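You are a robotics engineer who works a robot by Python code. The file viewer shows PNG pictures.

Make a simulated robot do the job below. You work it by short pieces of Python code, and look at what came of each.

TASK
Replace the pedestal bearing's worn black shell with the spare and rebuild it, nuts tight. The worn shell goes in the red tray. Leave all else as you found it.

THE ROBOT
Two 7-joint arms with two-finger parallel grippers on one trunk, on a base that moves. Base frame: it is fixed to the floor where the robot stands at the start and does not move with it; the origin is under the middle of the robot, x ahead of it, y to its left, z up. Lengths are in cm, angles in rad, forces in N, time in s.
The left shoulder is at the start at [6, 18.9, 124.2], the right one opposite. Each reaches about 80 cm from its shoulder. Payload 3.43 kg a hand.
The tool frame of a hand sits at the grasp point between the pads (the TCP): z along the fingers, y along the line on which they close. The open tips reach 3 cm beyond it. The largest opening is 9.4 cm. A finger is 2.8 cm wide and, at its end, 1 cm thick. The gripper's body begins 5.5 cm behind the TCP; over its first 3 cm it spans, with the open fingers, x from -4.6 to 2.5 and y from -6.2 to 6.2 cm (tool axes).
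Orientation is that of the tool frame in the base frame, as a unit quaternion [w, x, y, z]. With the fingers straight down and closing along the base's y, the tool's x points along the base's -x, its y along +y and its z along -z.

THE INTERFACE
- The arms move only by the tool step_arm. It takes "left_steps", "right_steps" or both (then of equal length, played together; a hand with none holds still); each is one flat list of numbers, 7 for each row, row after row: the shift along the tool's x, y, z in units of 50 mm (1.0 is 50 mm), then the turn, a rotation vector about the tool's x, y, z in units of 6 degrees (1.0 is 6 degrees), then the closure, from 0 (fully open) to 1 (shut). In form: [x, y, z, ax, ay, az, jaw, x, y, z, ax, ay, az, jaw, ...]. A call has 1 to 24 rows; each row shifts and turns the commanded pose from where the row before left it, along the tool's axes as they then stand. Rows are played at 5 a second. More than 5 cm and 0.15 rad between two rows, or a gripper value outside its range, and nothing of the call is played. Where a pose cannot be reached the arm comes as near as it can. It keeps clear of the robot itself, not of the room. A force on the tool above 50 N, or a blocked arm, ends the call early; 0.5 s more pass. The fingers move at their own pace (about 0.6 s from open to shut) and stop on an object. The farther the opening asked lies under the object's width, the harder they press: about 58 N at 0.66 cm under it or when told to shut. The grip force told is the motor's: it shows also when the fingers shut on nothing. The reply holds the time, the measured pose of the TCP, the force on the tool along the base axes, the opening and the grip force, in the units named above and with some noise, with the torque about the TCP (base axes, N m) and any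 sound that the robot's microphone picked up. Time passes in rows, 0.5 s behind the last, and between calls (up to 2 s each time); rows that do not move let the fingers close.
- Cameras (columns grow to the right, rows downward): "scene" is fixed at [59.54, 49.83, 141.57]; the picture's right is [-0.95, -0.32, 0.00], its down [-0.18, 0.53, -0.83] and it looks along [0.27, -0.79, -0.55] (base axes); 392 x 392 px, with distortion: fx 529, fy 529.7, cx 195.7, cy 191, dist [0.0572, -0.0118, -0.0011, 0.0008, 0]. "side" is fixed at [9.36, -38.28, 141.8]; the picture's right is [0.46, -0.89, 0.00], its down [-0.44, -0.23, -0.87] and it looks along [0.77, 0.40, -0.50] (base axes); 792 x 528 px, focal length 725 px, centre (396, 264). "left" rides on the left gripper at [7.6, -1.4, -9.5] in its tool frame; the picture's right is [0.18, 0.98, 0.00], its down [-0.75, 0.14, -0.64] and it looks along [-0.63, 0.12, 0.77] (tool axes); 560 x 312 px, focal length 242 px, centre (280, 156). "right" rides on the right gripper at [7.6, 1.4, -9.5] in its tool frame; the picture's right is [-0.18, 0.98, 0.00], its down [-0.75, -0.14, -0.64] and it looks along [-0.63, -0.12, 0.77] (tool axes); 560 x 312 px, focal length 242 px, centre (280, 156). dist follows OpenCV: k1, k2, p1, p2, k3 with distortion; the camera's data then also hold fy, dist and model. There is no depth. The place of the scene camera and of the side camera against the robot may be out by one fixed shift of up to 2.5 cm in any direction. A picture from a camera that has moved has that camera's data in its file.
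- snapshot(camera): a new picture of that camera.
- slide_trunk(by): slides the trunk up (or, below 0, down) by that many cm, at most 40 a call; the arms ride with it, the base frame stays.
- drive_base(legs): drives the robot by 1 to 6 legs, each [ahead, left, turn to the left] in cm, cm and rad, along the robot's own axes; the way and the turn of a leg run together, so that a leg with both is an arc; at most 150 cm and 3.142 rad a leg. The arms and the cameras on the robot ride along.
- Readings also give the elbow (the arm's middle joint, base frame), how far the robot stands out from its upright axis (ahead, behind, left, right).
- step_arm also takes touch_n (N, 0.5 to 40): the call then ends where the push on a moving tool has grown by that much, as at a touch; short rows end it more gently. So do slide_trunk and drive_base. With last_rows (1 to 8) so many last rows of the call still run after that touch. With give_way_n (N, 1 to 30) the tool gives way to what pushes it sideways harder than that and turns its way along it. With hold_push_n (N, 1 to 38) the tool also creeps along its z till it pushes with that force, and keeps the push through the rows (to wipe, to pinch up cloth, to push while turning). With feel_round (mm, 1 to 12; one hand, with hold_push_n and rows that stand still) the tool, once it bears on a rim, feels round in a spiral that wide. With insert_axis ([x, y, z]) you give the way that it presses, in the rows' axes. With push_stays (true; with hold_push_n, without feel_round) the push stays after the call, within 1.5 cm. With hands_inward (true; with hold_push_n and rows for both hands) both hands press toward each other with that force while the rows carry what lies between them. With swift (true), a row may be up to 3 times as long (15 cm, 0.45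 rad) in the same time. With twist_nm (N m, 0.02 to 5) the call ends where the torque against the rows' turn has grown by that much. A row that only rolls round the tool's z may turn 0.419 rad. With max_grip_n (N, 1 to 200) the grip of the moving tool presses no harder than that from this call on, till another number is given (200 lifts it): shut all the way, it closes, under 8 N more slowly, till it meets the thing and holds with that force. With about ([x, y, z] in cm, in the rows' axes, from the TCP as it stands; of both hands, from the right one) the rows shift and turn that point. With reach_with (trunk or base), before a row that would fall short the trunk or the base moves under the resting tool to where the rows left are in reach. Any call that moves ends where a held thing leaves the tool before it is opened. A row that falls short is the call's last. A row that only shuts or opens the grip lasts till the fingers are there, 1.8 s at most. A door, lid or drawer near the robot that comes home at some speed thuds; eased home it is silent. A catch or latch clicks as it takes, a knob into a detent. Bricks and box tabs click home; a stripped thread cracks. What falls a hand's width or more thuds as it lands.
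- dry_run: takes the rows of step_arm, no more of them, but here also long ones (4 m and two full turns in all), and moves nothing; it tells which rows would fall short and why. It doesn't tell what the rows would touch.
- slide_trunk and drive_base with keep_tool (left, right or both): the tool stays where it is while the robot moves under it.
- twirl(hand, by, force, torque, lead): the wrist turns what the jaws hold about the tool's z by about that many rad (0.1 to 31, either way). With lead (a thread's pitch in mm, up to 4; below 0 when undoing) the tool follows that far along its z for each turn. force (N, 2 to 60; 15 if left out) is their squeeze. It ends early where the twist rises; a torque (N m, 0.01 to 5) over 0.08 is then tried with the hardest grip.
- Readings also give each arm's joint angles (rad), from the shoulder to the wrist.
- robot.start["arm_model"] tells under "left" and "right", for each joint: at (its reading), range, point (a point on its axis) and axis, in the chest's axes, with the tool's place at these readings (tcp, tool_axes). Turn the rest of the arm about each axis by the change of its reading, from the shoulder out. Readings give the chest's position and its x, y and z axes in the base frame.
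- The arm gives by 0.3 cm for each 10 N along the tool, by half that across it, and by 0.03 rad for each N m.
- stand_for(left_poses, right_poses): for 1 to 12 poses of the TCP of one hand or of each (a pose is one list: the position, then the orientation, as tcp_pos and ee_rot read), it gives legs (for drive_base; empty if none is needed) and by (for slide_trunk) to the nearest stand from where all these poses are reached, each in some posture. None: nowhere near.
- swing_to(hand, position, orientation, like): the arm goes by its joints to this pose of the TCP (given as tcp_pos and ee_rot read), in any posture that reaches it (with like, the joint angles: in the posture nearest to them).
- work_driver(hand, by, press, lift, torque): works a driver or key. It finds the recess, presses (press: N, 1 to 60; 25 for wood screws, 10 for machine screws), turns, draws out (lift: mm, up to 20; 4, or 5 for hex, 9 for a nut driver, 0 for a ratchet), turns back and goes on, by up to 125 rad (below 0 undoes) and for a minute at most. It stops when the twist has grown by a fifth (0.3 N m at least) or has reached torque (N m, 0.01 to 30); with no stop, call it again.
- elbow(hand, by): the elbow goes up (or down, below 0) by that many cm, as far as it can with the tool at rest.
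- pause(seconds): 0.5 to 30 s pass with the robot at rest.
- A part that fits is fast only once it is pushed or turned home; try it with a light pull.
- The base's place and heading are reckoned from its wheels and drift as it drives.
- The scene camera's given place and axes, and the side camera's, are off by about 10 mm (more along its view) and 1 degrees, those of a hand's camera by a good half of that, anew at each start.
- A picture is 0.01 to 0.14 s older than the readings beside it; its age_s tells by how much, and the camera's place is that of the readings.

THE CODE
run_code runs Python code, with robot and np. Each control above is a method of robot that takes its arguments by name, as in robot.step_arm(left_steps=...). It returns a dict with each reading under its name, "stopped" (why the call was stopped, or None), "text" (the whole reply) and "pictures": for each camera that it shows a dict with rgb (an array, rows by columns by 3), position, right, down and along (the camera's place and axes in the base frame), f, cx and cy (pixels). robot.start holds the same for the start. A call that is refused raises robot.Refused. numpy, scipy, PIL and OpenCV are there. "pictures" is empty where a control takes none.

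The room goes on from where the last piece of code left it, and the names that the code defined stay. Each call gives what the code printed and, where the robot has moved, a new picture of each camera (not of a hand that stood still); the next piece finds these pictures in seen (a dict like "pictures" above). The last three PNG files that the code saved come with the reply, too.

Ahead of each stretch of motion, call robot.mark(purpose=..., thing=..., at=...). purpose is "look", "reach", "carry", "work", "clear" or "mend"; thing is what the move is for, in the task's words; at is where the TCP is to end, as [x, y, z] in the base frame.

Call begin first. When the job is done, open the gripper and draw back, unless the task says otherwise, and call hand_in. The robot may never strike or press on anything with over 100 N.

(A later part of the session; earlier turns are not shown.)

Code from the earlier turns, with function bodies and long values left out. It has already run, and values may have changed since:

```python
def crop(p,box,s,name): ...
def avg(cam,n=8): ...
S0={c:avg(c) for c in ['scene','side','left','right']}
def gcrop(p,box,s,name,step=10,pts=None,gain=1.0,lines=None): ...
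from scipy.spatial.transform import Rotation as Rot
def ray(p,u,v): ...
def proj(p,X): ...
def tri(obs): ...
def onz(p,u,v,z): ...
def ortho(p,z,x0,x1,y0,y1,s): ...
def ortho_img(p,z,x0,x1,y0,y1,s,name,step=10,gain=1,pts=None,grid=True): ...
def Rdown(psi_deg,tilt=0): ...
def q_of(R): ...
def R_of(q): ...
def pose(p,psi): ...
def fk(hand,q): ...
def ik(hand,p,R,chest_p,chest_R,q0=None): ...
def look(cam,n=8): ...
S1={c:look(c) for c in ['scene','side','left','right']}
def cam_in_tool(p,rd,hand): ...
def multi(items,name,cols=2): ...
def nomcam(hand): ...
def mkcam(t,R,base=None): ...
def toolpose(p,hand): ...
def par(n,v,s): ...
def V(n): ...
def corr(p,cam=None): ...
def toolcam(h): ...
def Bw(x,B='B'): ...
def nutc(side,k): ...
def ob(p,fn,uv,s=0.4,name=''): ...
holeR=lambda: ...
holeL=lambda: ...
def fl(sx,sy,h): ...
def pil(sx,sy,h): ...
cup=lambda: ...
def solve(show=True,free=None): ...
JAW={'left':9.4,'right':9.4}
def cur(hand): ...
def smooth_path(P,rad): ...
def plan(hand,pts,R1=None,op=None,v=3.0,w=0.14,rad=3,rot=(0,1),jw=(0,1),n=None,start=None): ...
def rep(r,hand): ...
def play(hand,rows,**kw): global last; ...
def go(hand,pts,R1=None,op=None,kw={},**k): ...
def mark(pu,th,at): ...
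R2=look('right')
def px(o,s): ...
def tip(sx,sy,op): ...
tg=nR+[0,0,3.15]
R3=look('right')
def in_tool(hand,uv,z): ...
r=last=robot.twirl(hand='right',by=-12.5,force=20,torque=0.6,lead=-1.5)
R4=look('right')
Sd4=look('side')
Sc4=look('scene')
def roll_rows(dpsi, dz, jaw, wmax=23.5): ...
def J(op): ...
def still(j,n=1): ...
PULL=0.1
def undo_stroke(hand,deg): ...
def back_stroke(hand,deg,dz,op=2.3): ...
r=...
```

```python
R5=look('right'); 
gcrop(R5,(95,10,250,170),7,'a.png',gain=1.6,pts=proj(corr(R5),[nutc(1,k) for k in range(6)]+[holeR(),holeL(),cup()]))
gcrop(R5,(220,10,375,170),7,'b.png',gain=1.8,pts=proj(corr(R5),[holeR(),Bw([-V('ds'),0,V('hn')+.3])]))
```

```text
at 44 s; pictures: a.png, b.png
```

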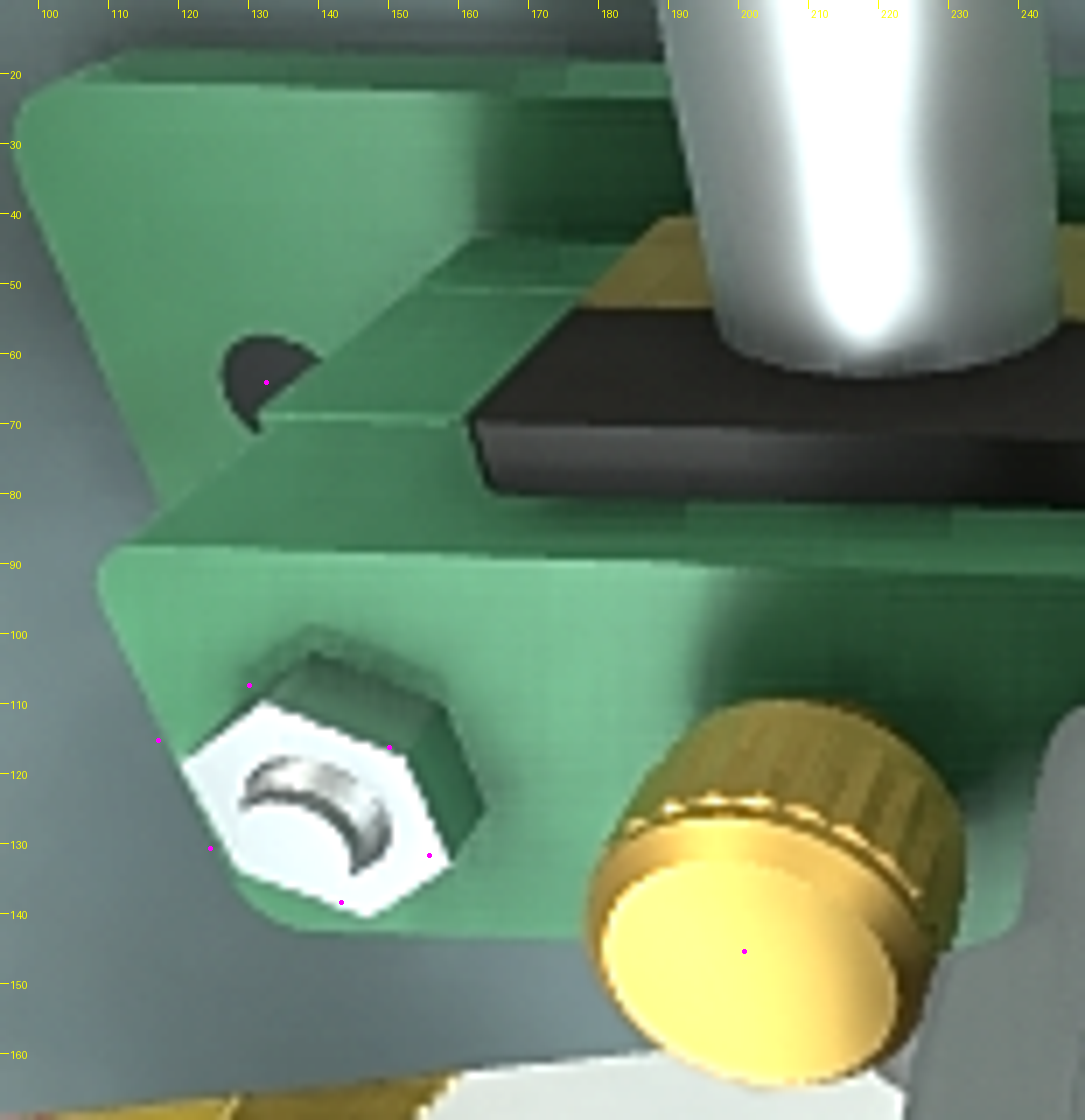

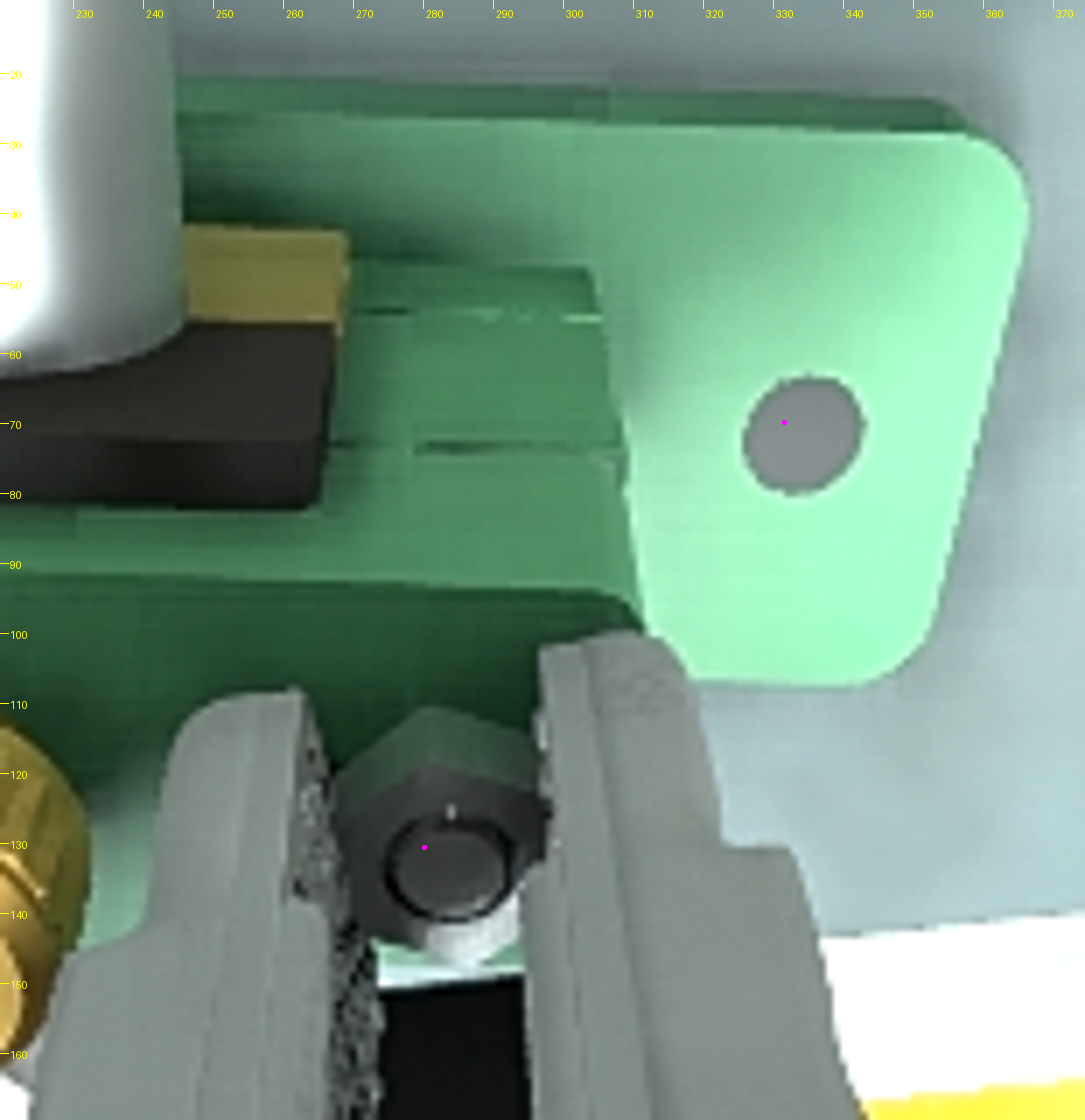

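```python
turnsR=(14.4+716+120)/360
for i in range(3):
    r=back_stroke('right',-300,-PULL)
    if r['stopped']: break
    if i==0: R6=look('right')
    r=undo_stroke('right',300); turnsR+=300/360
    print('turns',turnsR)
    if r['stopped'] or r['right_mean force'][2]>-1.6: break
gcrop(look('right'),(220,70,350,190),6,'a.png',gain=1.6)
gcrop(R6,(0,0,560,312),2,'b.png',step=50,gain=1.3)
```

```text
t 48.4 stop: None | right pos [67.849 -3.009 97.526] psi -143.01 zax [ 0.001  0.004 -1.   ] F [-0.3, -0.2, -0.2] T [0.04, 0.02, 0.03] open 2.35 grip 0.1
{"right joints allow a turn about the tool's z of": [0.524, -5.411]}
t 52.7 stop: None | right pos [67.992 -3.019 97.502] psi 157.42 zax [ 0.004  0.001 -1.   ] F [0.0, -2.5, -4.8] T [-0.02, -0.02, 0.02] open 1.61 grip 21.8
{'left_mean force': [-0.67, -0.21, -0.03], 'right_mean force': [0.87, -2.26, -3.69], "right joints allow a turn about the tool's z of": [5.76, -0.175]}
turns 3.1955555555555555
t 57.3 stop: None | right pos [67.768 -2.948 97.722] psi -143.12 zax [ 0.008  0.003 -1.   ] F [-0.4, -0.7, 0.4] T [0.01, 0.01, 0.01] open 2.31 grip 0.0
{"right joints allow a turn about the tool's z of": [0.524, -5.411]}
t 61.6 stop: None | right pos [67.798 -3.217 97.62 ] psi 157.43 zax [ 0.006  0.003 -1.   ] F [1.3, -0.4, -2.9] T [-0.11, 0.05, 0.0] open 1.61 grip 21.3
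{'left_mean force': [-0.12, -0.59, -0.04], 'right_mean force': [0.76, -1.68, -2.41], "right joints allow a turn about the tool's z of": [5.76, -0.175]}
turns 4.028888888888889
t 65.4 stop: None | right pos [67.865 -2.969 97.826] psi -142.89 zax [ 0.001  0.001 -1.   ] F [0.6, 0.5, -0.3] T [0.03, -0.01, -0.04] open 2.32 grip 0.1
{"right joints allow a turn about the tool's z of": [0.524, -5.411]}
t 69.8 stop: None | right pos [67.971 -3.092 97.847] psi 157.66 zax [ 0.008  0.003 -1.   ] F [2.8, -4.0, -3.2] T [-0.02, 0.01, 0.01] open 1.62 grip 21.6
{'left_mean force': [0.21, 0.37, -0.02], 'right_mean force': [2.7, -3.41, -3.32], "right joints allow a turn about the tool's z of": [5.76, -0.175]}
turns 4.862222222222222
at 70 s; pictures: scene, right, side, a.png, b.png
```

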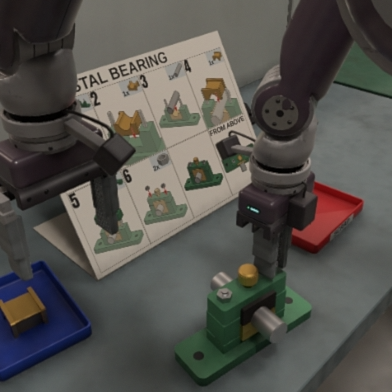

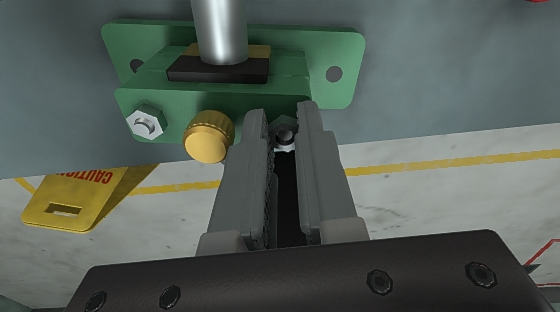

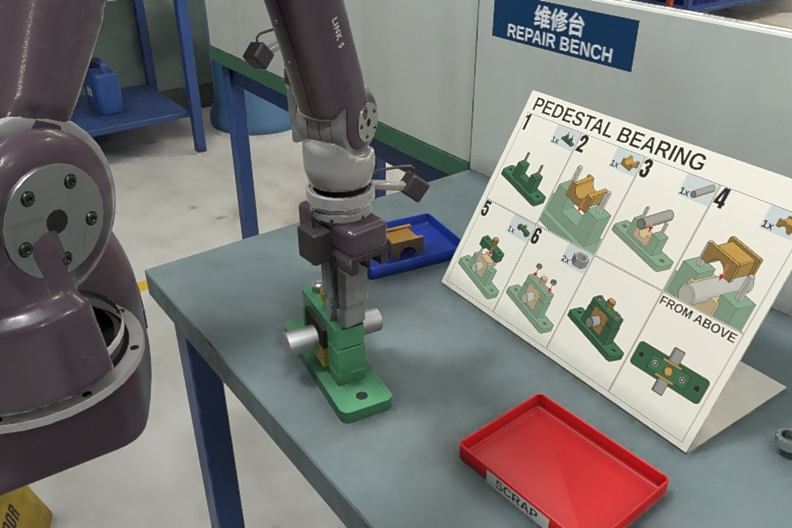

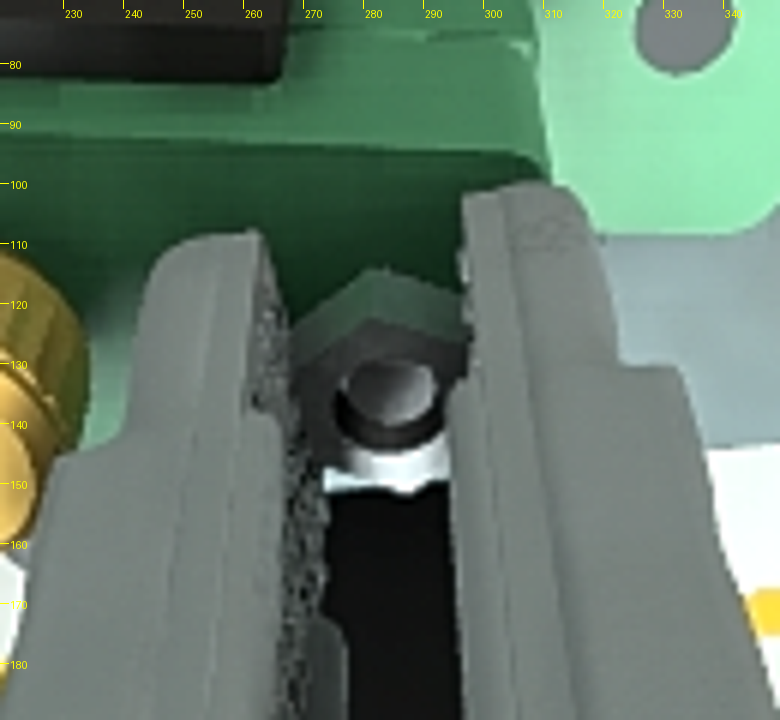

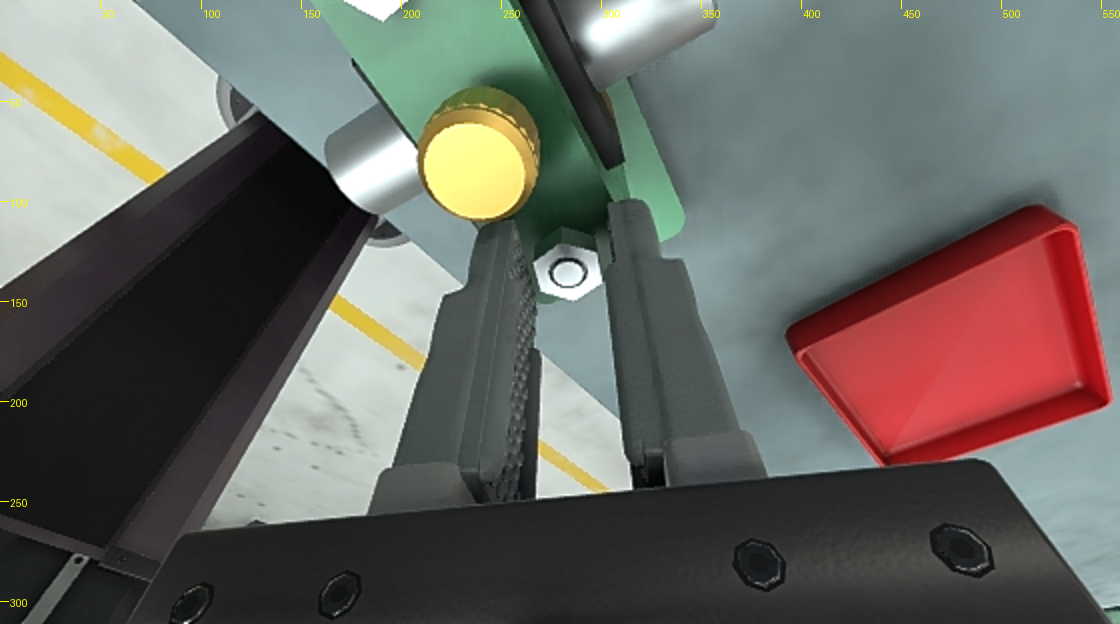

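```python
def blob(p,uv,r=9,dark=True):
    x0,y0=int(round(uv[0]))-r,int(round(uv[1]))-r
    a=p['rgb'][y0:y0+2*r+1,x0:x0+2*r+1].astype(float); g=a[...,1]-0.5*(a[...,0]+a[...,2])
    g=g/ (a.sum(2)+1); lo,hi=np.percentile(g,5),np.percentile(g,60)
    w=np.clip(((hi-g)/(hi-lo)-0.25)/0.5,0,1); Y,X=np.mgrid[:2*r+1,:2*r+1]
    return np.array([x0+(w*X).sum()/w.sum(),y0+(w*Y).sum()/w.sum()])
Sd=look('side');Sc=look('scene')
for a,b in [(S0['side'],S0['scene']),(Sd4,Sc4),(Sd,Sc)]:
    u1,u2=blob(a,(361,395)),blob(b,(198,355)); print(u1,u2,onz(corr(a),*u1,86.43),onz(corr(b),*u2,86.43))
multi([(S0['side'],(275,270,405,430),5,{}),(Sd,(275,270,405,430),5,{})],'a.png')
multi([(S0['scene'],(168,255,320,392),4.5,dict(gain=1.4)),(Sc,(168,255,320,392),4.5,dict(gain=1.4))],'b.png')
```

```text
[361.069 395.101] [198.102 355.569] [65.507 -6.328 86.43 ] [74.749  6.902 86.43 ]
[361.139 395.051] [197.906 355.512] [65.508 -6.331 86.43 ] [74.766  6.901 86.43 ]
[361.355 394.969] [197.892 355.499] [65.532 -6.346 86.43 ] [74.768  6.9   86.43 ]
at 70 s; pictures: a.png, b.png
```

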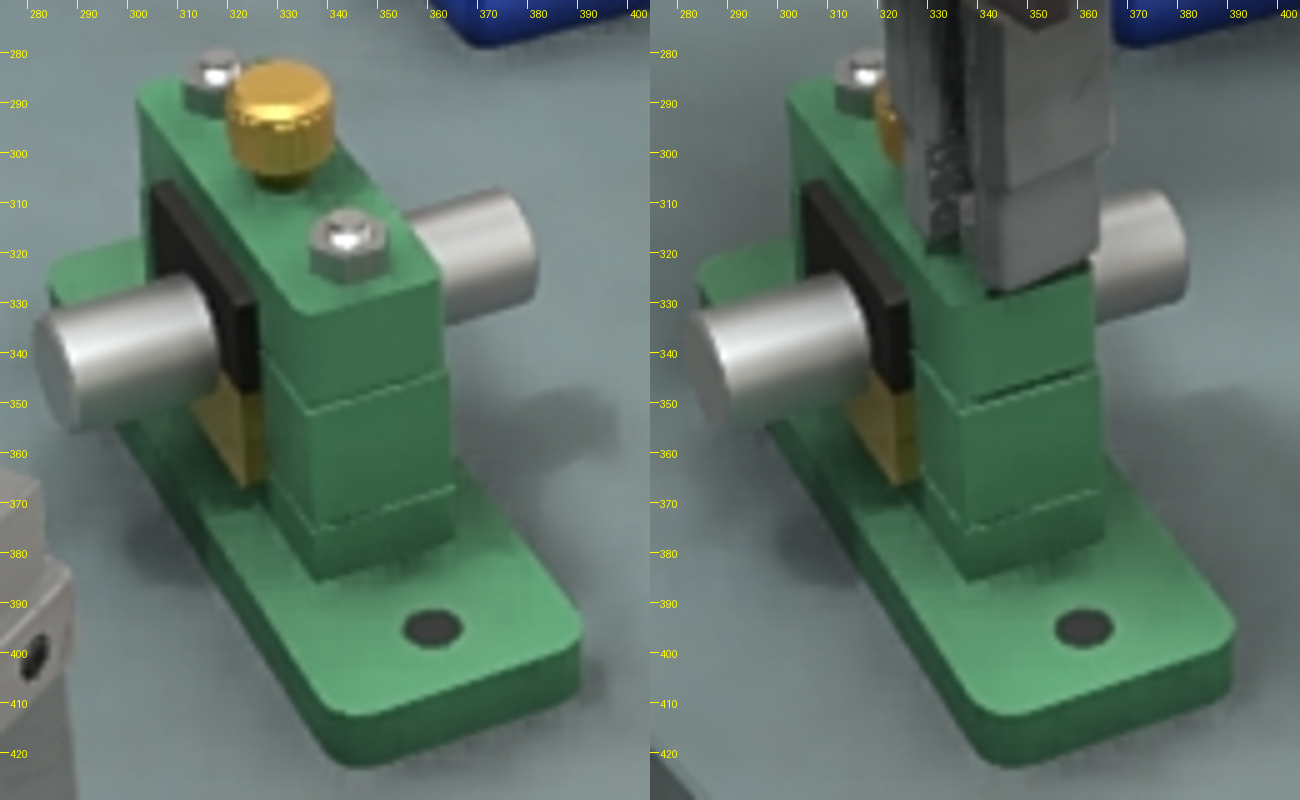

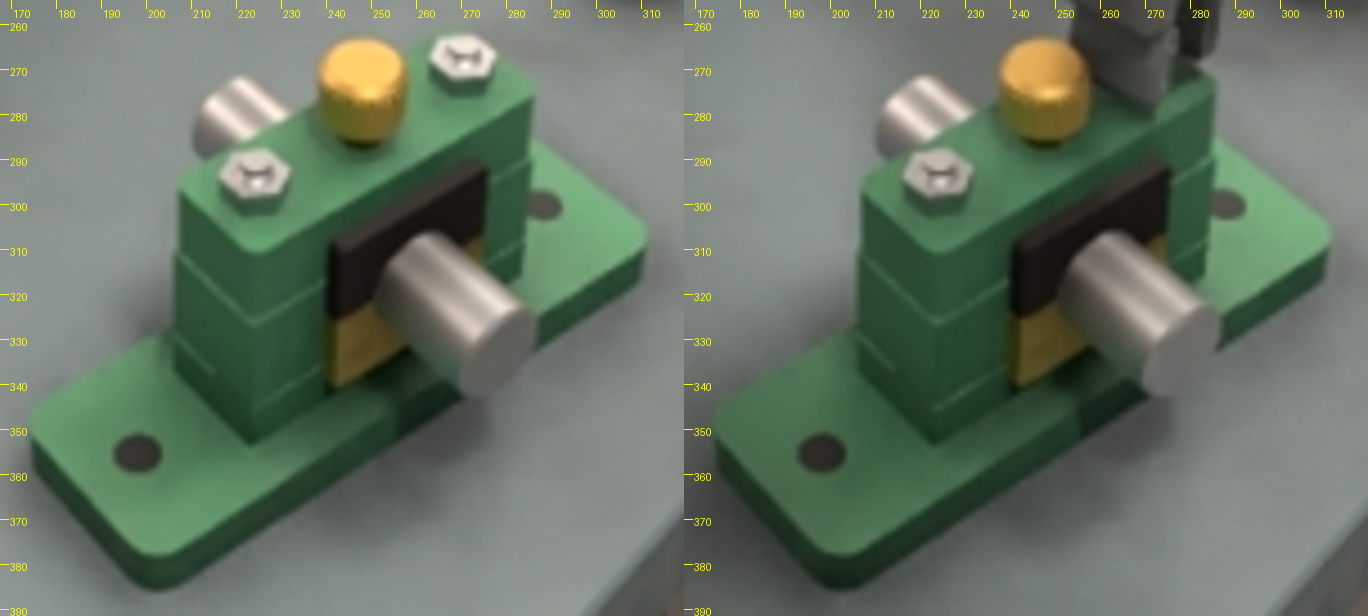

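```python
for i in range(3):
    r=back_stroke('right',-300,-PULL)
    if r['stopped']: break
    R7=look('right',3)
    r=undo_stroke('right',300); turnsR+=300/360
    print('turns',turnsR)
    if r['stopped'] or r['right_mean force'][2]>-1.8: break
multi([(R7,(220,70,350,190),5,dict(gain=1.2)),(look('right'),(220,70,350,190),5,dict(gain=1.6))],'a.png')
gcrop(look('side'),(290,260,390,360),7,'b.png',gain=1.2)
```

```text
t 74.5 stop: None | right pos [67.953 -2.955 97.865] psi -142.84 zax [ 0.001  0.006 -1.   ] F [-0.1, -1.0, -0.9] T [0.0, 0.0, 0.02] open 2.34 grip 0.0
{"right joints allow a turn about the tool's z of": [0.524, -5.411]}
t 78.8 stop: None | right pos [67.862 -3.034 98.054] psi 157.31 zax [ 0.011  0.004 -1.   ] F [0.1, -1.2, -0.3] T [-0.01, 0.0, -0.01] open 1.61 grip 21.0
{'left_mean force': [0.11, -0.3, -0.28], 'right_mean force': [0.38, -1.43, 0.11], "right joints allow a turn about the tool's z of": [5.76, -0.175]}
turns 5.695555555555555
at 79 s; pictures: scene, side, a.png, b.png
```

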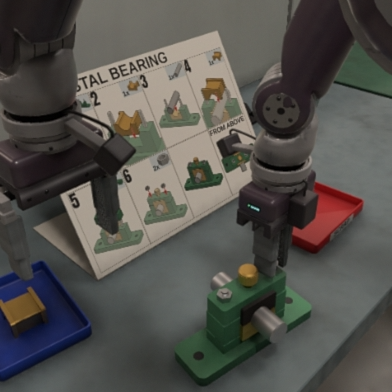

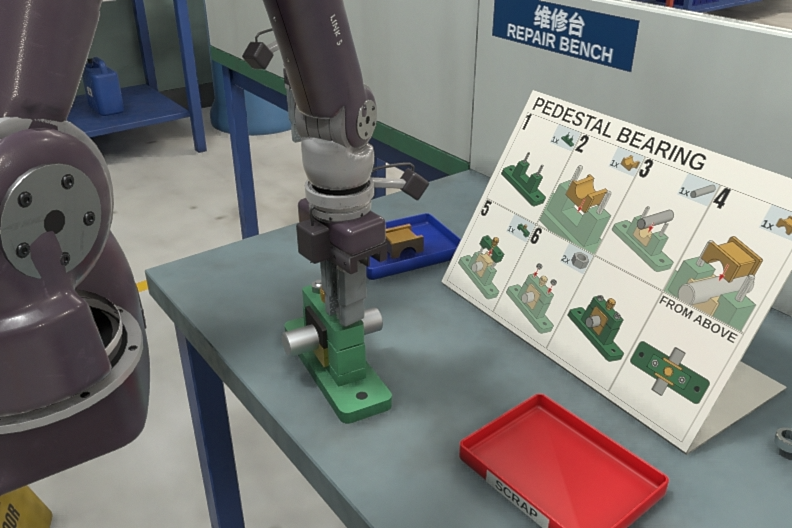

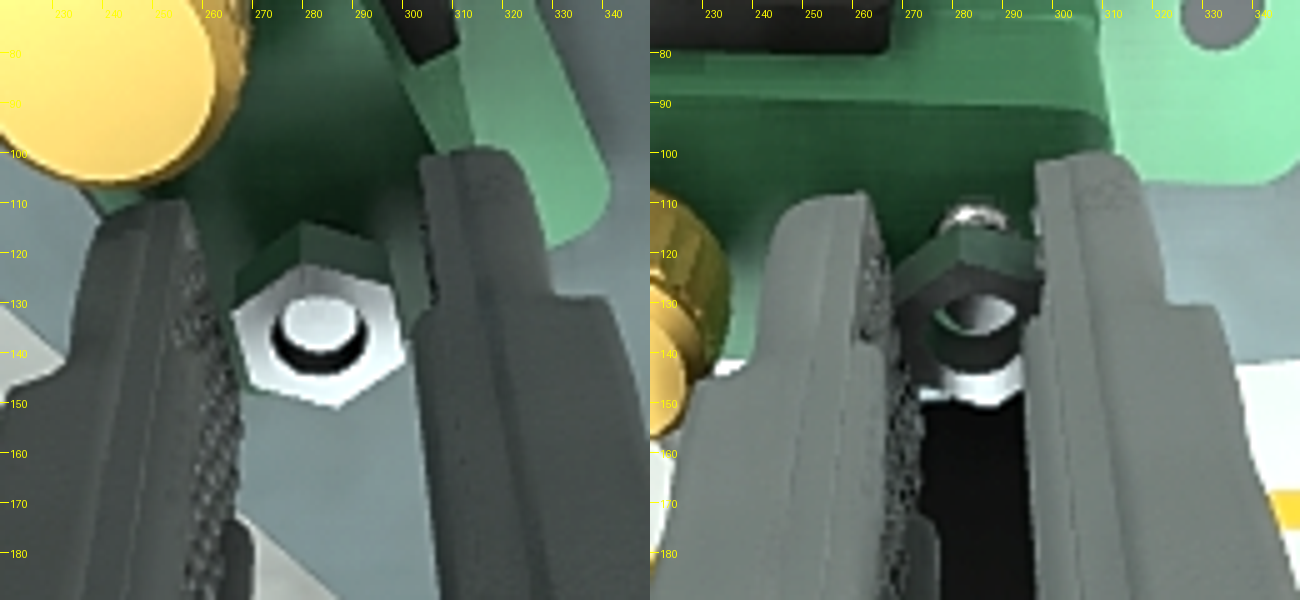

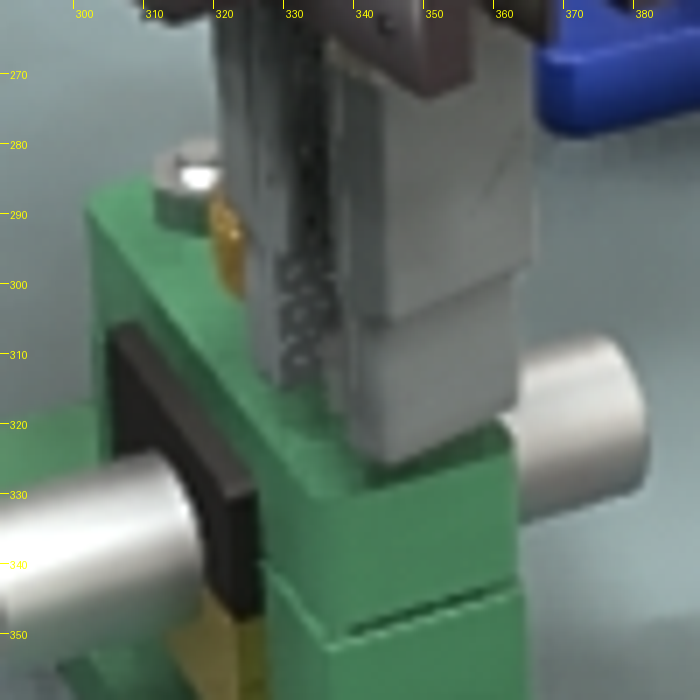

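```python
csd,csc=corr(S0['side']),corr(S0['scene'])
def Bl(X):
    b=V('B'); c,s=np.cos(b[3]),np.sin(b[3]); return (np.array(X)-b[:3])@np.array([[c,-s,0],[s,c,0],[0,0,1]])
# base thickness from the end face in the side view
top=onz(csd,368,406.3,86.43); 
for z in [84.8,85.0,85.2]: print(z,proj(csd,[top[0],top[1],z]))
print(tri([(csd,687,452),(csc,270,177),(corr(S1['right']),237,191)]),tri([(csd,442,282),(csc,98,279)]))
u=np.r_[np.cos(V('B')[3]),np.sin(V('B')[3]),0]; w=np.array([u[1],-u[0],0])
pk=[Bw([-17,-1,0]),Bw([-14,-8,0]),Bw([-2,-13,0])]
print(pk)
ortho_img(csd,85,50,110,-45,25,14,'a.png',step=5,pts=pk)
gcrop(S0['side'],(335,390,400,430),14,'b.png',step=5)
```

```text
84.8 [[368.226 417.251]]
85.0 [[368.194 415.912]]
85.2 [[368.163 414.57 ]]
(array([ 75.024, -40.795,  85.381]), array([0.08, 0.12, 0.2 ])) (array([94.298, -3.299, 85.21 ]), array([0.07, 0.07]))
[array([ 61.198, -14.236,  85.05 ]), array([ 68.651, -15.802,  85.05 ]), array([79.637, -8.853, 85.05 ])]
at 79 s; pictures: a.png, b.png
```

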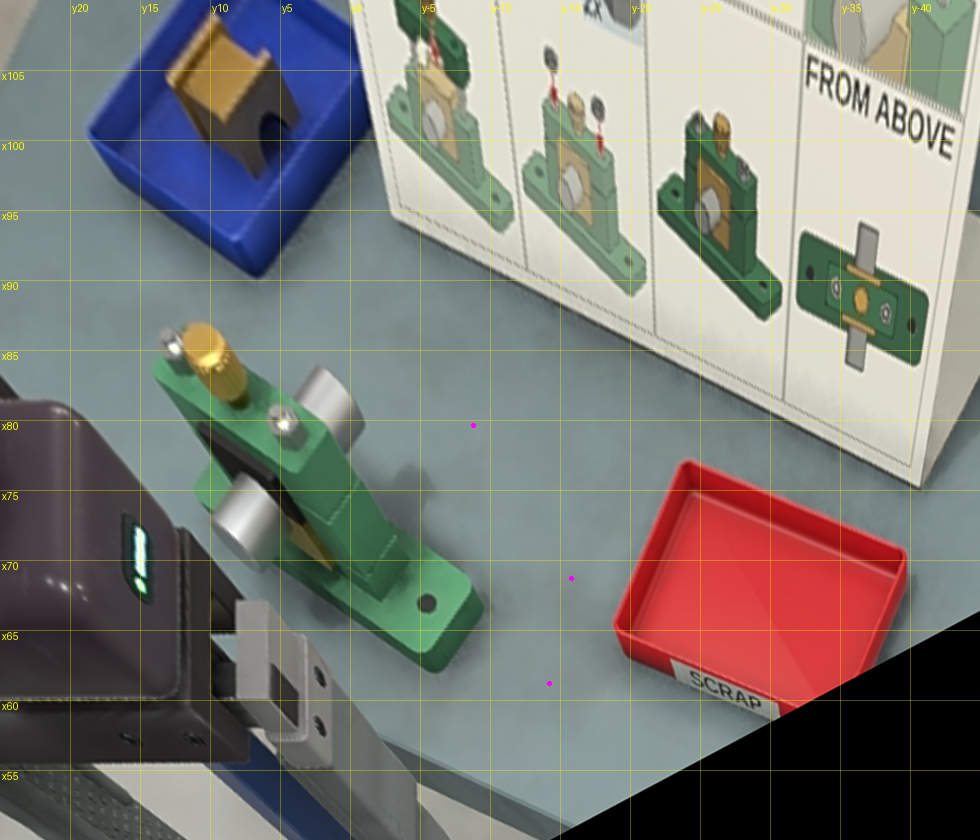

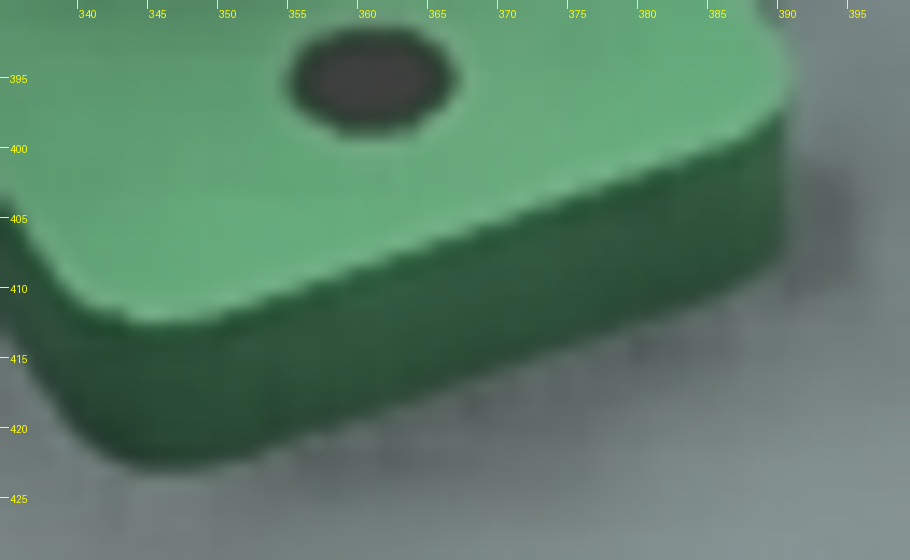

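```python
def tilted(psi,tx,ty):
    return Rot.from_rotvec([ty,-tx,0]).as_matrix()@Rdown(psi)
CMD={'right':(np.array([67.87,-2.98,98.07]),tilted(157.1,0.004,0.0035)),'left':(np.array([87.26,12.27,108.19]),Rdown(-28.1))}
print(CMD['right'][1][:,2])
def apply_rows(pR,rows):
    p,R=pR; p=p.copy()
    for q in rows: p=p+R@(q[:3]*5); R=R@Rot.from_rotvec(q[3:6]*np.radians(6)).as_matrix()
    return p,R
def meas(r,hand):
    p1,R1=cur(hand); p2,R2_=np.array(r[hand+'_tcp_pos']),R_of(r[hand+'_ee_rot'])
    return (p1+p2)/2,Rot.from_matrix([R1,R2_]).mean().as_matrix()
def play(hand,rows,**kw):
    global last
    rows=np.array(rows,float).reshape(-1,7)
    for i in range(0,len(rows),24):
        last=robot.step_arm(**{hand+'_steps':[float(x) for x in rows[i:i+24].ravel()]},**kw)
        CMD[hand]=apply_rows(CMD[hand],rows[i:i+24])
        if last['stopped']: break
    m=meas(last,hand)
    if last['stopped'] or 'hold_push_n' in kw or 'give_way_n' in kw: CMD[hand]=m
    JAW[hand]=9.4*(1-rows[-1,6]); rep(last,hand); print('   rows',len(rows),'meas',m[0],'meas-cmd',m[0]-CMD[hand][0],Rot.from_matrix(m[1]@CMD[hand][1].T).as_rotvec()); return last
def go(hand,pts,R1=None,op=None,kw={},**k): return play(hand,plan(hand,pts,R1,op,start=CMD[hand],**k),**kw)
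parkR=np.array([68.6,-15,88.0])
mark('carry','right nut',parkR)
p0=CMD['right'][0]
go('right',[p0+[0,0,3.5],[parkR[0],parkR[1],101],parkR+[0,0,0.9]],Rdown(97),rot=(.12,.92),rad=[2,5],v=2.5)
Rp=look('right')
gcrop(Rp,(220,70,350,190),6,'a.png',gain=1.3)
gcrop(look('side'),(400,360,500,460),7,'b.png',gain=1.2)
```

```text
[ 0.004  0.003 -1.   ]
t 81.8 stop: None | right pos [ 68.645 -15.021  88.807] psi 96.86 zax [ 0.001 -0.002 -1.   ] F [0.0, 1.1, 0.4] T [-0.05, -0.01, 0.05] open 1.61 grip 21.0
{"right joints allow a turn about the tool's z of": [4.887, -0.873]}
   rows 13 meas [ 68.582 -14.991  88.809] meas-cmd [-0.018  0.009 -0.091] [-0.001 -0.002 -0.001]
at 82 s; pictures: scene, right, side, a.png, b.png
```

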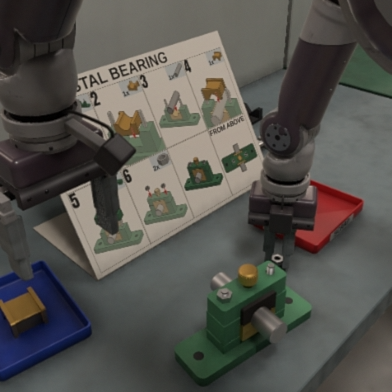

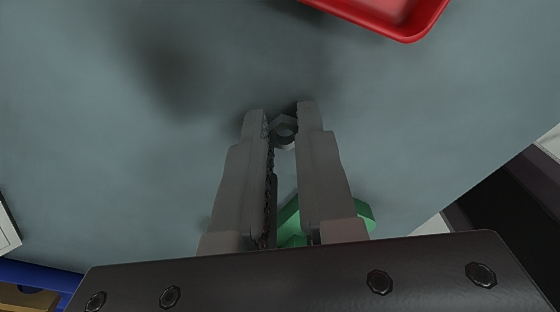

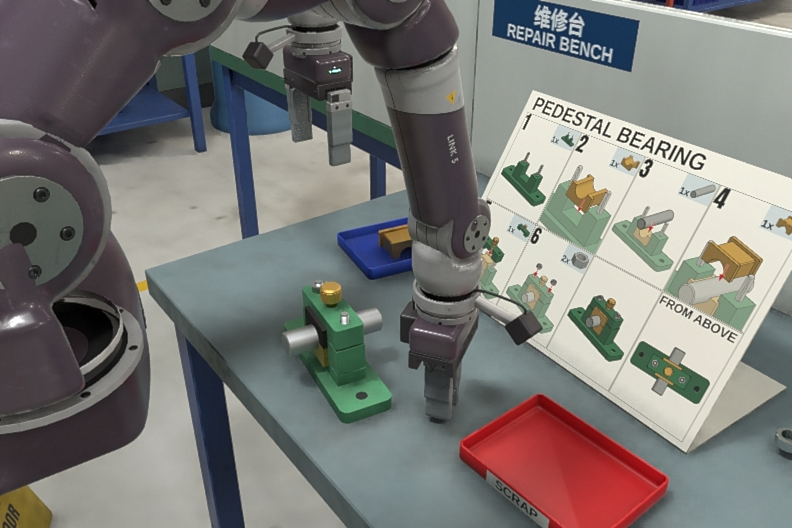

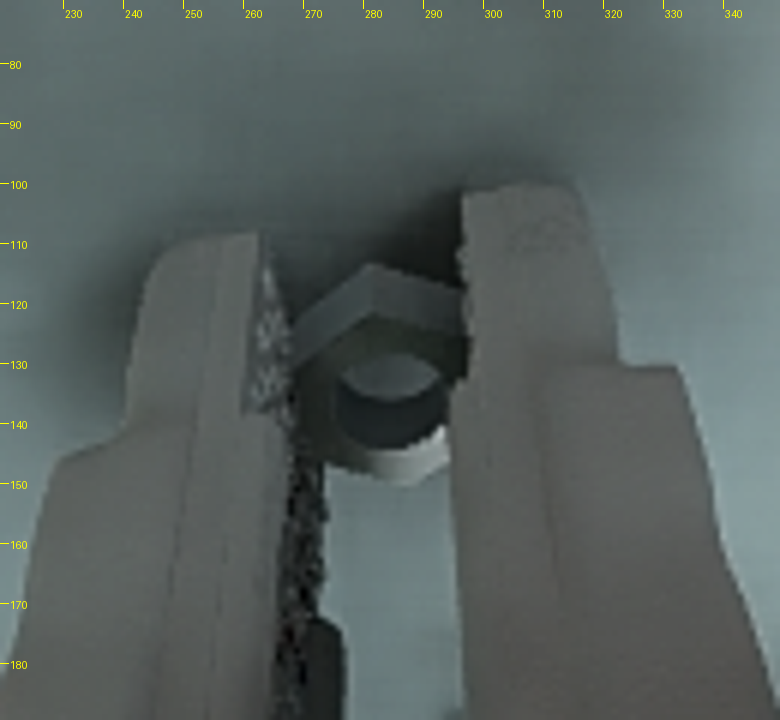

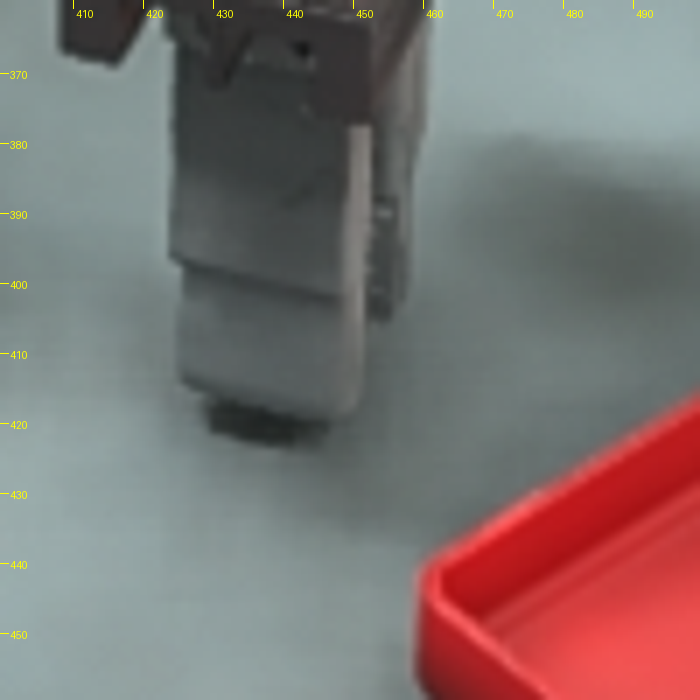

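```python
def down(hand,d,step,touch,**kw):
    n=int(np.ceil(d/step)); return play(hand,[[0,0,d/n/5,0,0,0,J(JAW[hand])]]*n,touch_n=touch,**kw)
r=down('right',1.3,0.15,2.0)
print(r['text'][:300])
Rq=look('right',4)
```

```text
t 83.9 stop: stopped in row 8 (right hand): the force on the tool changed by as much as was asked; the commanded pose now lies on the row's line, as far along as the tool got | right pos [ 68.518 -15.034  87.98 ] psi 96.96 zax [ 0.001 -0.    -1.   ] F [-0.2, 0.3, 0.3] T [0.01, -0.01, 0.01] open 1.61 grip 20.5
{"right joints allow a turn about the tool's z of": [4.887, -0.873], 'stopped in row 8 (right hand)': "the force on the tool changed by as much as was asked; the commanded pose now lies on the row's line, as far along as the tool got"}
   rows 9 meas [ 68.559 -14.982  87.98 ] meas-cmd [0. 0. 0.] [0. 0. 0.]
time: 83.9
left_tcp_pos: [87.29, 12.3, 108.2]
left_ee_rot: [-0.001, 0.243, 0.97, 0.0]
left_force: [0.4, 0.6, 0.7]
left_wrist_torque: [0.03, 0.0, 0.0]
left_opening: 9.4
left_gripper_force: 0.1
left_joint angles: [0.051, 0.487, 0.307, 1.628, 0.0, 0.721, -0.052]
left_elbow: [68.52, 20.93, 146.98]
right
at 84 s; pictures: scene, right, side
```

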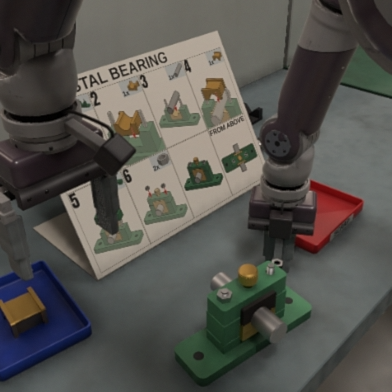

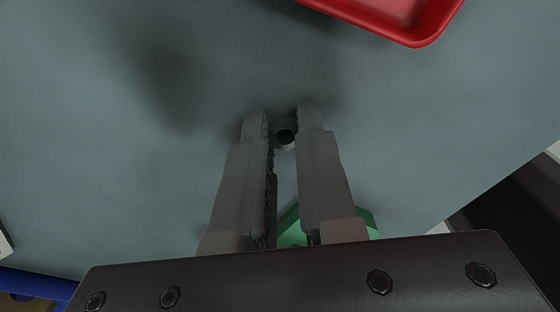

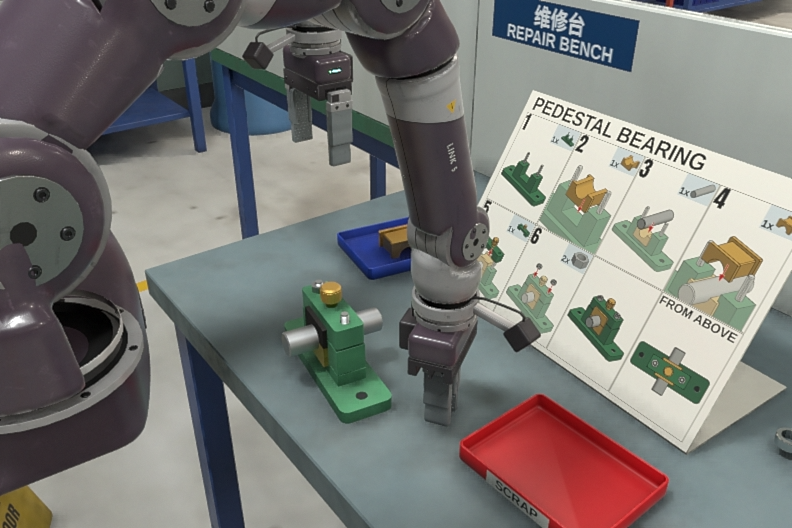

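```python
ZB=84.95
# per-view pose noise
def corr(p,cam=None):
    cam=cam or p['cam']; c=V('c_'+cam); R=np.stack([p['right'],p['down'],p['along']],1); t=p['position']+R@c[:3]
    R=R@Rot.from_rotvec(c[3:]).as_matrix()
    if 'view' in p:
        v=V(p['view']); dR=Rot.from_rotvec(v[3:]).as_matrix(); t=p['tcp']+dR@(t-p['tcp'])+v[:3]; R=dR@R
    return mkcam(t,R,p)
def addview(p,name,s=0.08,sr=0.002):
    p['view']=name; p['tcp']=toolpose(p,p['cam'])[0]; par(name,np.zeros(6),[s]*3+[sr]*3)
for p,n in [(S1['right'],'v_r1'),(R2,'v_r2'),(R3,'v_r3'),(R5,'v_r5'),(S1['left'],'v_l1')]: addview(p,n)
c=px((220,70),8)
for k,XY in zip([1,0,5,4,3,2],[(636,436),(656,558),(543,631),(408,592),(381,478),(497,393)]): ob(R3,lambda k=k:nutc(-1,k),c(*XY),.4,'r3 nut')
ob(R3,holeR,blob(R3,(248,30),15),.25,'r3 hole')
c=px((95,10),7)
for k,XY in zip([4,3,2,1,0,5],[(265,701),(406,758),(453,865),(368,918),(238,870),(181,765)]): ob(R5,lambda k=k:nutc(1,k),c(*XY),.5,'r5 nut')
c=px((220,10),7); ob(R5,holeR,c(804,435),.3,'r5 hole'); ob(R5,pil(-1,-1,'hb'),c(590,268),.6,'r5 pil')
par('S',[99.5,6.5,85.25,np.radians(-36)],[3,3,.3,.3])
def sp(sx,sy,top=1): return lambda:Bw([sx*V('fw'),sy*V('fy'),top*(V('hf')-V('hs'))],'S')
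for a,uv in [((-1,-1),(256.75,117.4)),((-1,1),(289.1,126.6)),((1,-1),(247.4,147)),((1,1),(277.1,155.2))]: ob(S1['left'],sp(*a),uv,.5,'l1 sp')
for a,uv in [((-1,-1),(390.5,244)),((-1,1),(377.8,230)),((1,-1),(423,236)),((1,1),(409,223.3)),((-1,-1,0),(391,258.5)),((1,-1,0),(423,250.7))]: ob(S0['side'],sp(*a),uv,.6,'sd sp')
for a,uv in [((-1,-1),(46,308.8)),((-1,1),(10.2,325)),((1,-1),(30.5,285.6))]: ob(S0['scene'],sp(*a),uv,.6,'sc sp')
solve()
```

```text
c_right [-0.196 -0.659  0.995 -0.015 -0.004 -0.002] +- [0.024 0.048 0.072 0.003 0.002 0.002]
c_left [ 0.354  0.415  0.476  0.     0.007 -0.011] +- [0.025 0.054 0.074 0.003 0.002 0.002]
c_side [ 2.006  0.381  0.791 -0.003 -0.004 -0.004] +- [0.288 0.264 0.341 0.003 0.004 0.003]
c_scene [-0.565  0.292  0.71   0.012 -0.001  0.014] +- [0.347 0.391 0.263 0.006 0.005 0.002]
tipx [1.38] +- [0.014]
tipy [4.778] +- [0.02]
tipz [2.999] +- [0.049]
scr [ 2.377  2.173  3.962 -6.375] +- [0.059 0.022 0.038 0.069]
B [70.028  0.149 85.192  0.959] +- [0.045 0.037 0.255 0.003]
dh [7.998] +- [0.034]
ds [3.888] +- [0.018]
hn [9.736] +- [0.244]
rn [0.994] +- [0.007]
fw [2.774] +- [0.019]
fy [2.423] +- [0.017]
hf [7.861] +- [0.245]
hs [5.318] +- [0.245]
pl [5.35] +- [0.03]
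pw [1.759] +- [0.019]
hc [8.982] +- [0.247]
hp [6.283] +- [0.246]
hcup [11.466] +- [0.249]
hb [1.383] +- [0.242]
dR [-0.002] +- [0.007]
dL [0.035] +- [0.01]
v_r1 [ 0.116 -0.054  0.028 -0.001 -0.001  0.   ] +- [0.076 0.061 0.064 0.002 0.002 0.002]
v_r2 [-0.032 -0.043  0.028  0.     0.001 -0.   ] +- [0.045 0.039 0.056 0.002 0.002 0.002]
v_r3 [-0.024  0.022  0.029  0.     0.    -0.   ] +- [0.045 0.036 0.052 0.002 0.002 0.002]
v_r5 [ 0.05   0.056 -0.037  0.     0.001 -0.001] +- [0.057 0.047 0.049 0.002 0.002 0.002]
v_l1 [-0.007  0.031 -0.033  0.001  0.001 -0.   ] +- [0.075 0.075 0.079 0.002 0.002 0.002]
S [100.25    6.838  85.413  -0.627] +- [0.155 0.106 0.167 0.008]
{'right tip': 0.52, 'right scr': 0.15, 'left tip': 0.22, 'left scr': 0.14, 'r1 nutR': 0.17, 'r1 nutL': 0.33, 'r1 hole': 0.08, 'r1 cup': 0.61, 'r1 fl': 0.32, 'r1 pil': 0.29, 'sc hL': 0.03, 'sc hR': 0.14, 'sc cup': 0.33, 'sc nR': 0.04, 'sc nL': 0.17, 'sc fl': 0.27, 'sc pil': 0.21, 'sd hR': 0.12, 'sd cup': 0.39, 'sd nR': 0.22, 'sd nL': 0.45, 'sd fl': 0.24, 'sd pil': 0.31, 'r2 hole': 0.07, 'r2 nut': 0.27, 'r2 nutb': 0.2, 'r1 nutb': 0.2, 'r2 fl': 0.32, 'r2 pil': 0.14, 'tip2': 0.31, 'sd tip': 0.27, 'sd scr': 0.19, 'sc tip': 0.42, 'r3 nut': 0.19, 'r3 hole': 0.03, 'r5 nut': 0.29, 'r5 hole': 0.05, 'r5 pil': 0.18, 'l1 sp': 0.3, 'sd sp': 0.3, 'sc sp': 0.27}
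at 84 s; pictures: none, as the robot has not moved
```

```python
S=V('S'); hovS=np.array([S[0],S[1],94.5]); psiS=np.degrees(S[3])
rowsL=plan('left',[hovS+[-1.5,.7,2.5],hovS],Rdown(psiS),7.0,start=CMD['left'],rad=4)
print(robot.dry_run(left_steps=[float(x) for x in rowsL.ravel()])['text'])
nL=Bw([V('ds'),0,V('hc')]); hov=np.r_[nL[:2],101.0]
def plan2(hand,pts,dpsi,op=None,**k):
    # like plan, with a roll of any size
    p0,R0=CMD[hand]; v=k.get('v',3.0); rot=k.get('rot',(0,1)); jw=k.get('jw',(0,1)); wm=k.get('w',20)
    op0=JAW[hand]; op=op0 if op is None else op
    C=smooth_path([p0]+list(pts),k.get('rad',3)); L=np.r_[0,np.cumsum(np.linalg.norm(np.diff(C,axis=0),axis=1))]
    for N in range(2,73):
        kk=np.arange(N)+.5; sp_=np.minimum(1,np.minimum(kk,N-kk)/min(2.5,N/2)); s=np.r_[0,np.cumsum(sp_)]/sp_.sum()
        fr=np.clip((s-rot[0])/(rot[1]-rot[0]),0,1)
        if np.diff(s).max()*L[-1]<=v and np.diff(fr).max()*abs(dpsi)<=wm: break
    fj=np.clip((s-jw[0])/(jw[1]-jw[0]),0,1); X=np.stack([np.interp(s*L[-1],L,C[:,i]) for i in range(3)],1); rows=[]
    for i in range(N):
        Ra=R0@Rot.from_euler('z',-dpsi*fr[i],degrees=True).as_matrix()
        rows.append(np.r_[Ra.T@(X[i+1]-X[i])/5,0,0,-dpsi*(fr[i+1]-fr[i])/6,np.clip(J(op0+(op-op0)*fj[i+1]),0,1)])
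    return np.array(rows)
def PSI(hand): R=CMD[hand][1]; return np.degrees(np.arctan2(-R[1,0],-R[0,0]))
def dry(hand,rows): print(robot.dry_run(**{hand+'_steps':[float(x) for x in np.array(rows).ravel()]})['text'])
PARK_R=CMD['right']
JAW['right']=2.5; p0=CMD['right'][0]
rowsR=plan2('right',[[p0[0],p0[1],103],hov+[0,0,2],hov],-154-PSI('right'),2.4,rot=(.1,.97),rad=[7,2])
print(len(rowsR))
try: dry('right',rowsR)
except robot.Refused as e: print('REF',e)
```

```text
every row is in reach
17
every row is in reach
at 84 s; pictures: scene, side
```

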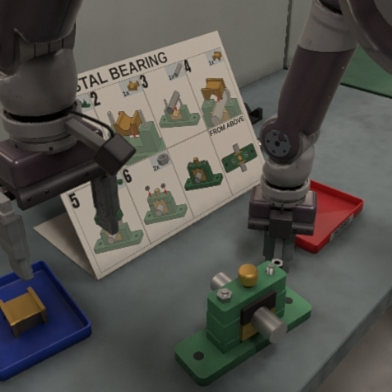

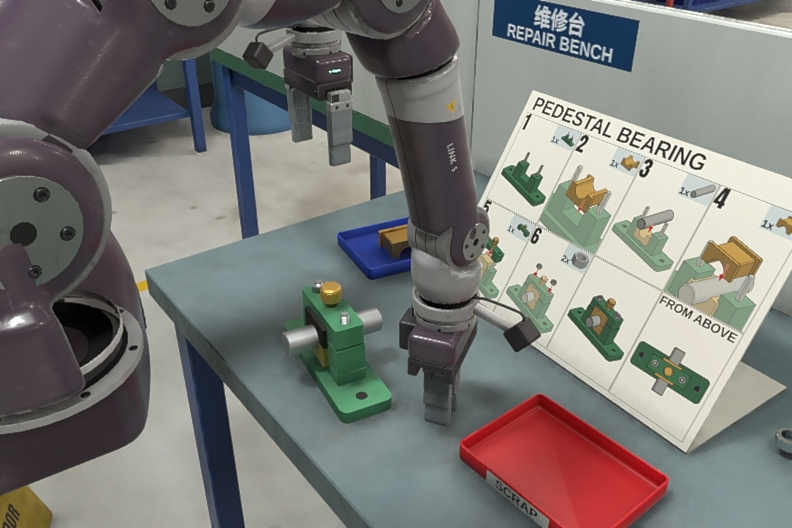

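```python
mark('reach','spare shell',hovS)
play('left',rowsL)
mark('clear','right nut',p0)
play('right',still(J(2.5)))
mark('reach','left nut',hov)
play('right',rowsR)
R8=look('right'); L2=look('left')
gcrop(R8,(200,10,380,190),6,'a.png',gain=1.3,pts=proj(corr(R8),[nutc(1,k) for k in range(6)]+[holeL(),cup()]))
gcrop(L2,(200,30,350,170),7,'b.png',gain=1.5,pts=proj(corr(L2),[sp(a,b)() for a in (-1,1) for b in (-1,1)]))
```

```text
t 86.2 stop: None | left pos [100.115   6.793  94.574] psi -35.89 zax [-0.001 -0.001 -1.   ] F [0.2, 0.7, -0.7] T [0.01, -0.02, -0.01] open 7.01 grip 0.0
{"left joints allow a turn about the tool's z of": [2.793, -3.142]}
   rows 9 meas [100.158   6.901  94.537] meas-cmd [-0.092  0.063  0.037] [-0.001  0.003  0.001]
t 86.8 stop: None | right pos [ 68.498 -15.012  88.001] psi 96.95 zax [-0.  0. -1.] F [-0.8, -0.5, -0.3] T [0.0, -0.01, 0.02] open 2.52 grip 0.2
{'left_mean force': [-0.05, -0.2, 0.18], 'right_mean force': [0.05, 0.35, -0.26], "right joints allow a turn about the tool's z of": [4.887, -0.873]}
   rows 1 meas [ 68.539 -14.961  88.006] meas-cmd [-0.02   0.021  0.025] [-0.001  0.001 -0.   ]
Traceback (most recent call last):
  File "code30", line 7, in <module>
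    play('right',rowsR)
    ~~~~^^^^^^^^^^^^^^^
  File "code26", line 17, in play
    last=robot.step_arm(**{hand+'_steps':[float(x) for x in rows[i:i+24].ravel()]},**kw)
Refused: row 4 steps farther than a row can; nothing moved
at 87 s; pictures: scene, right, left, side
```

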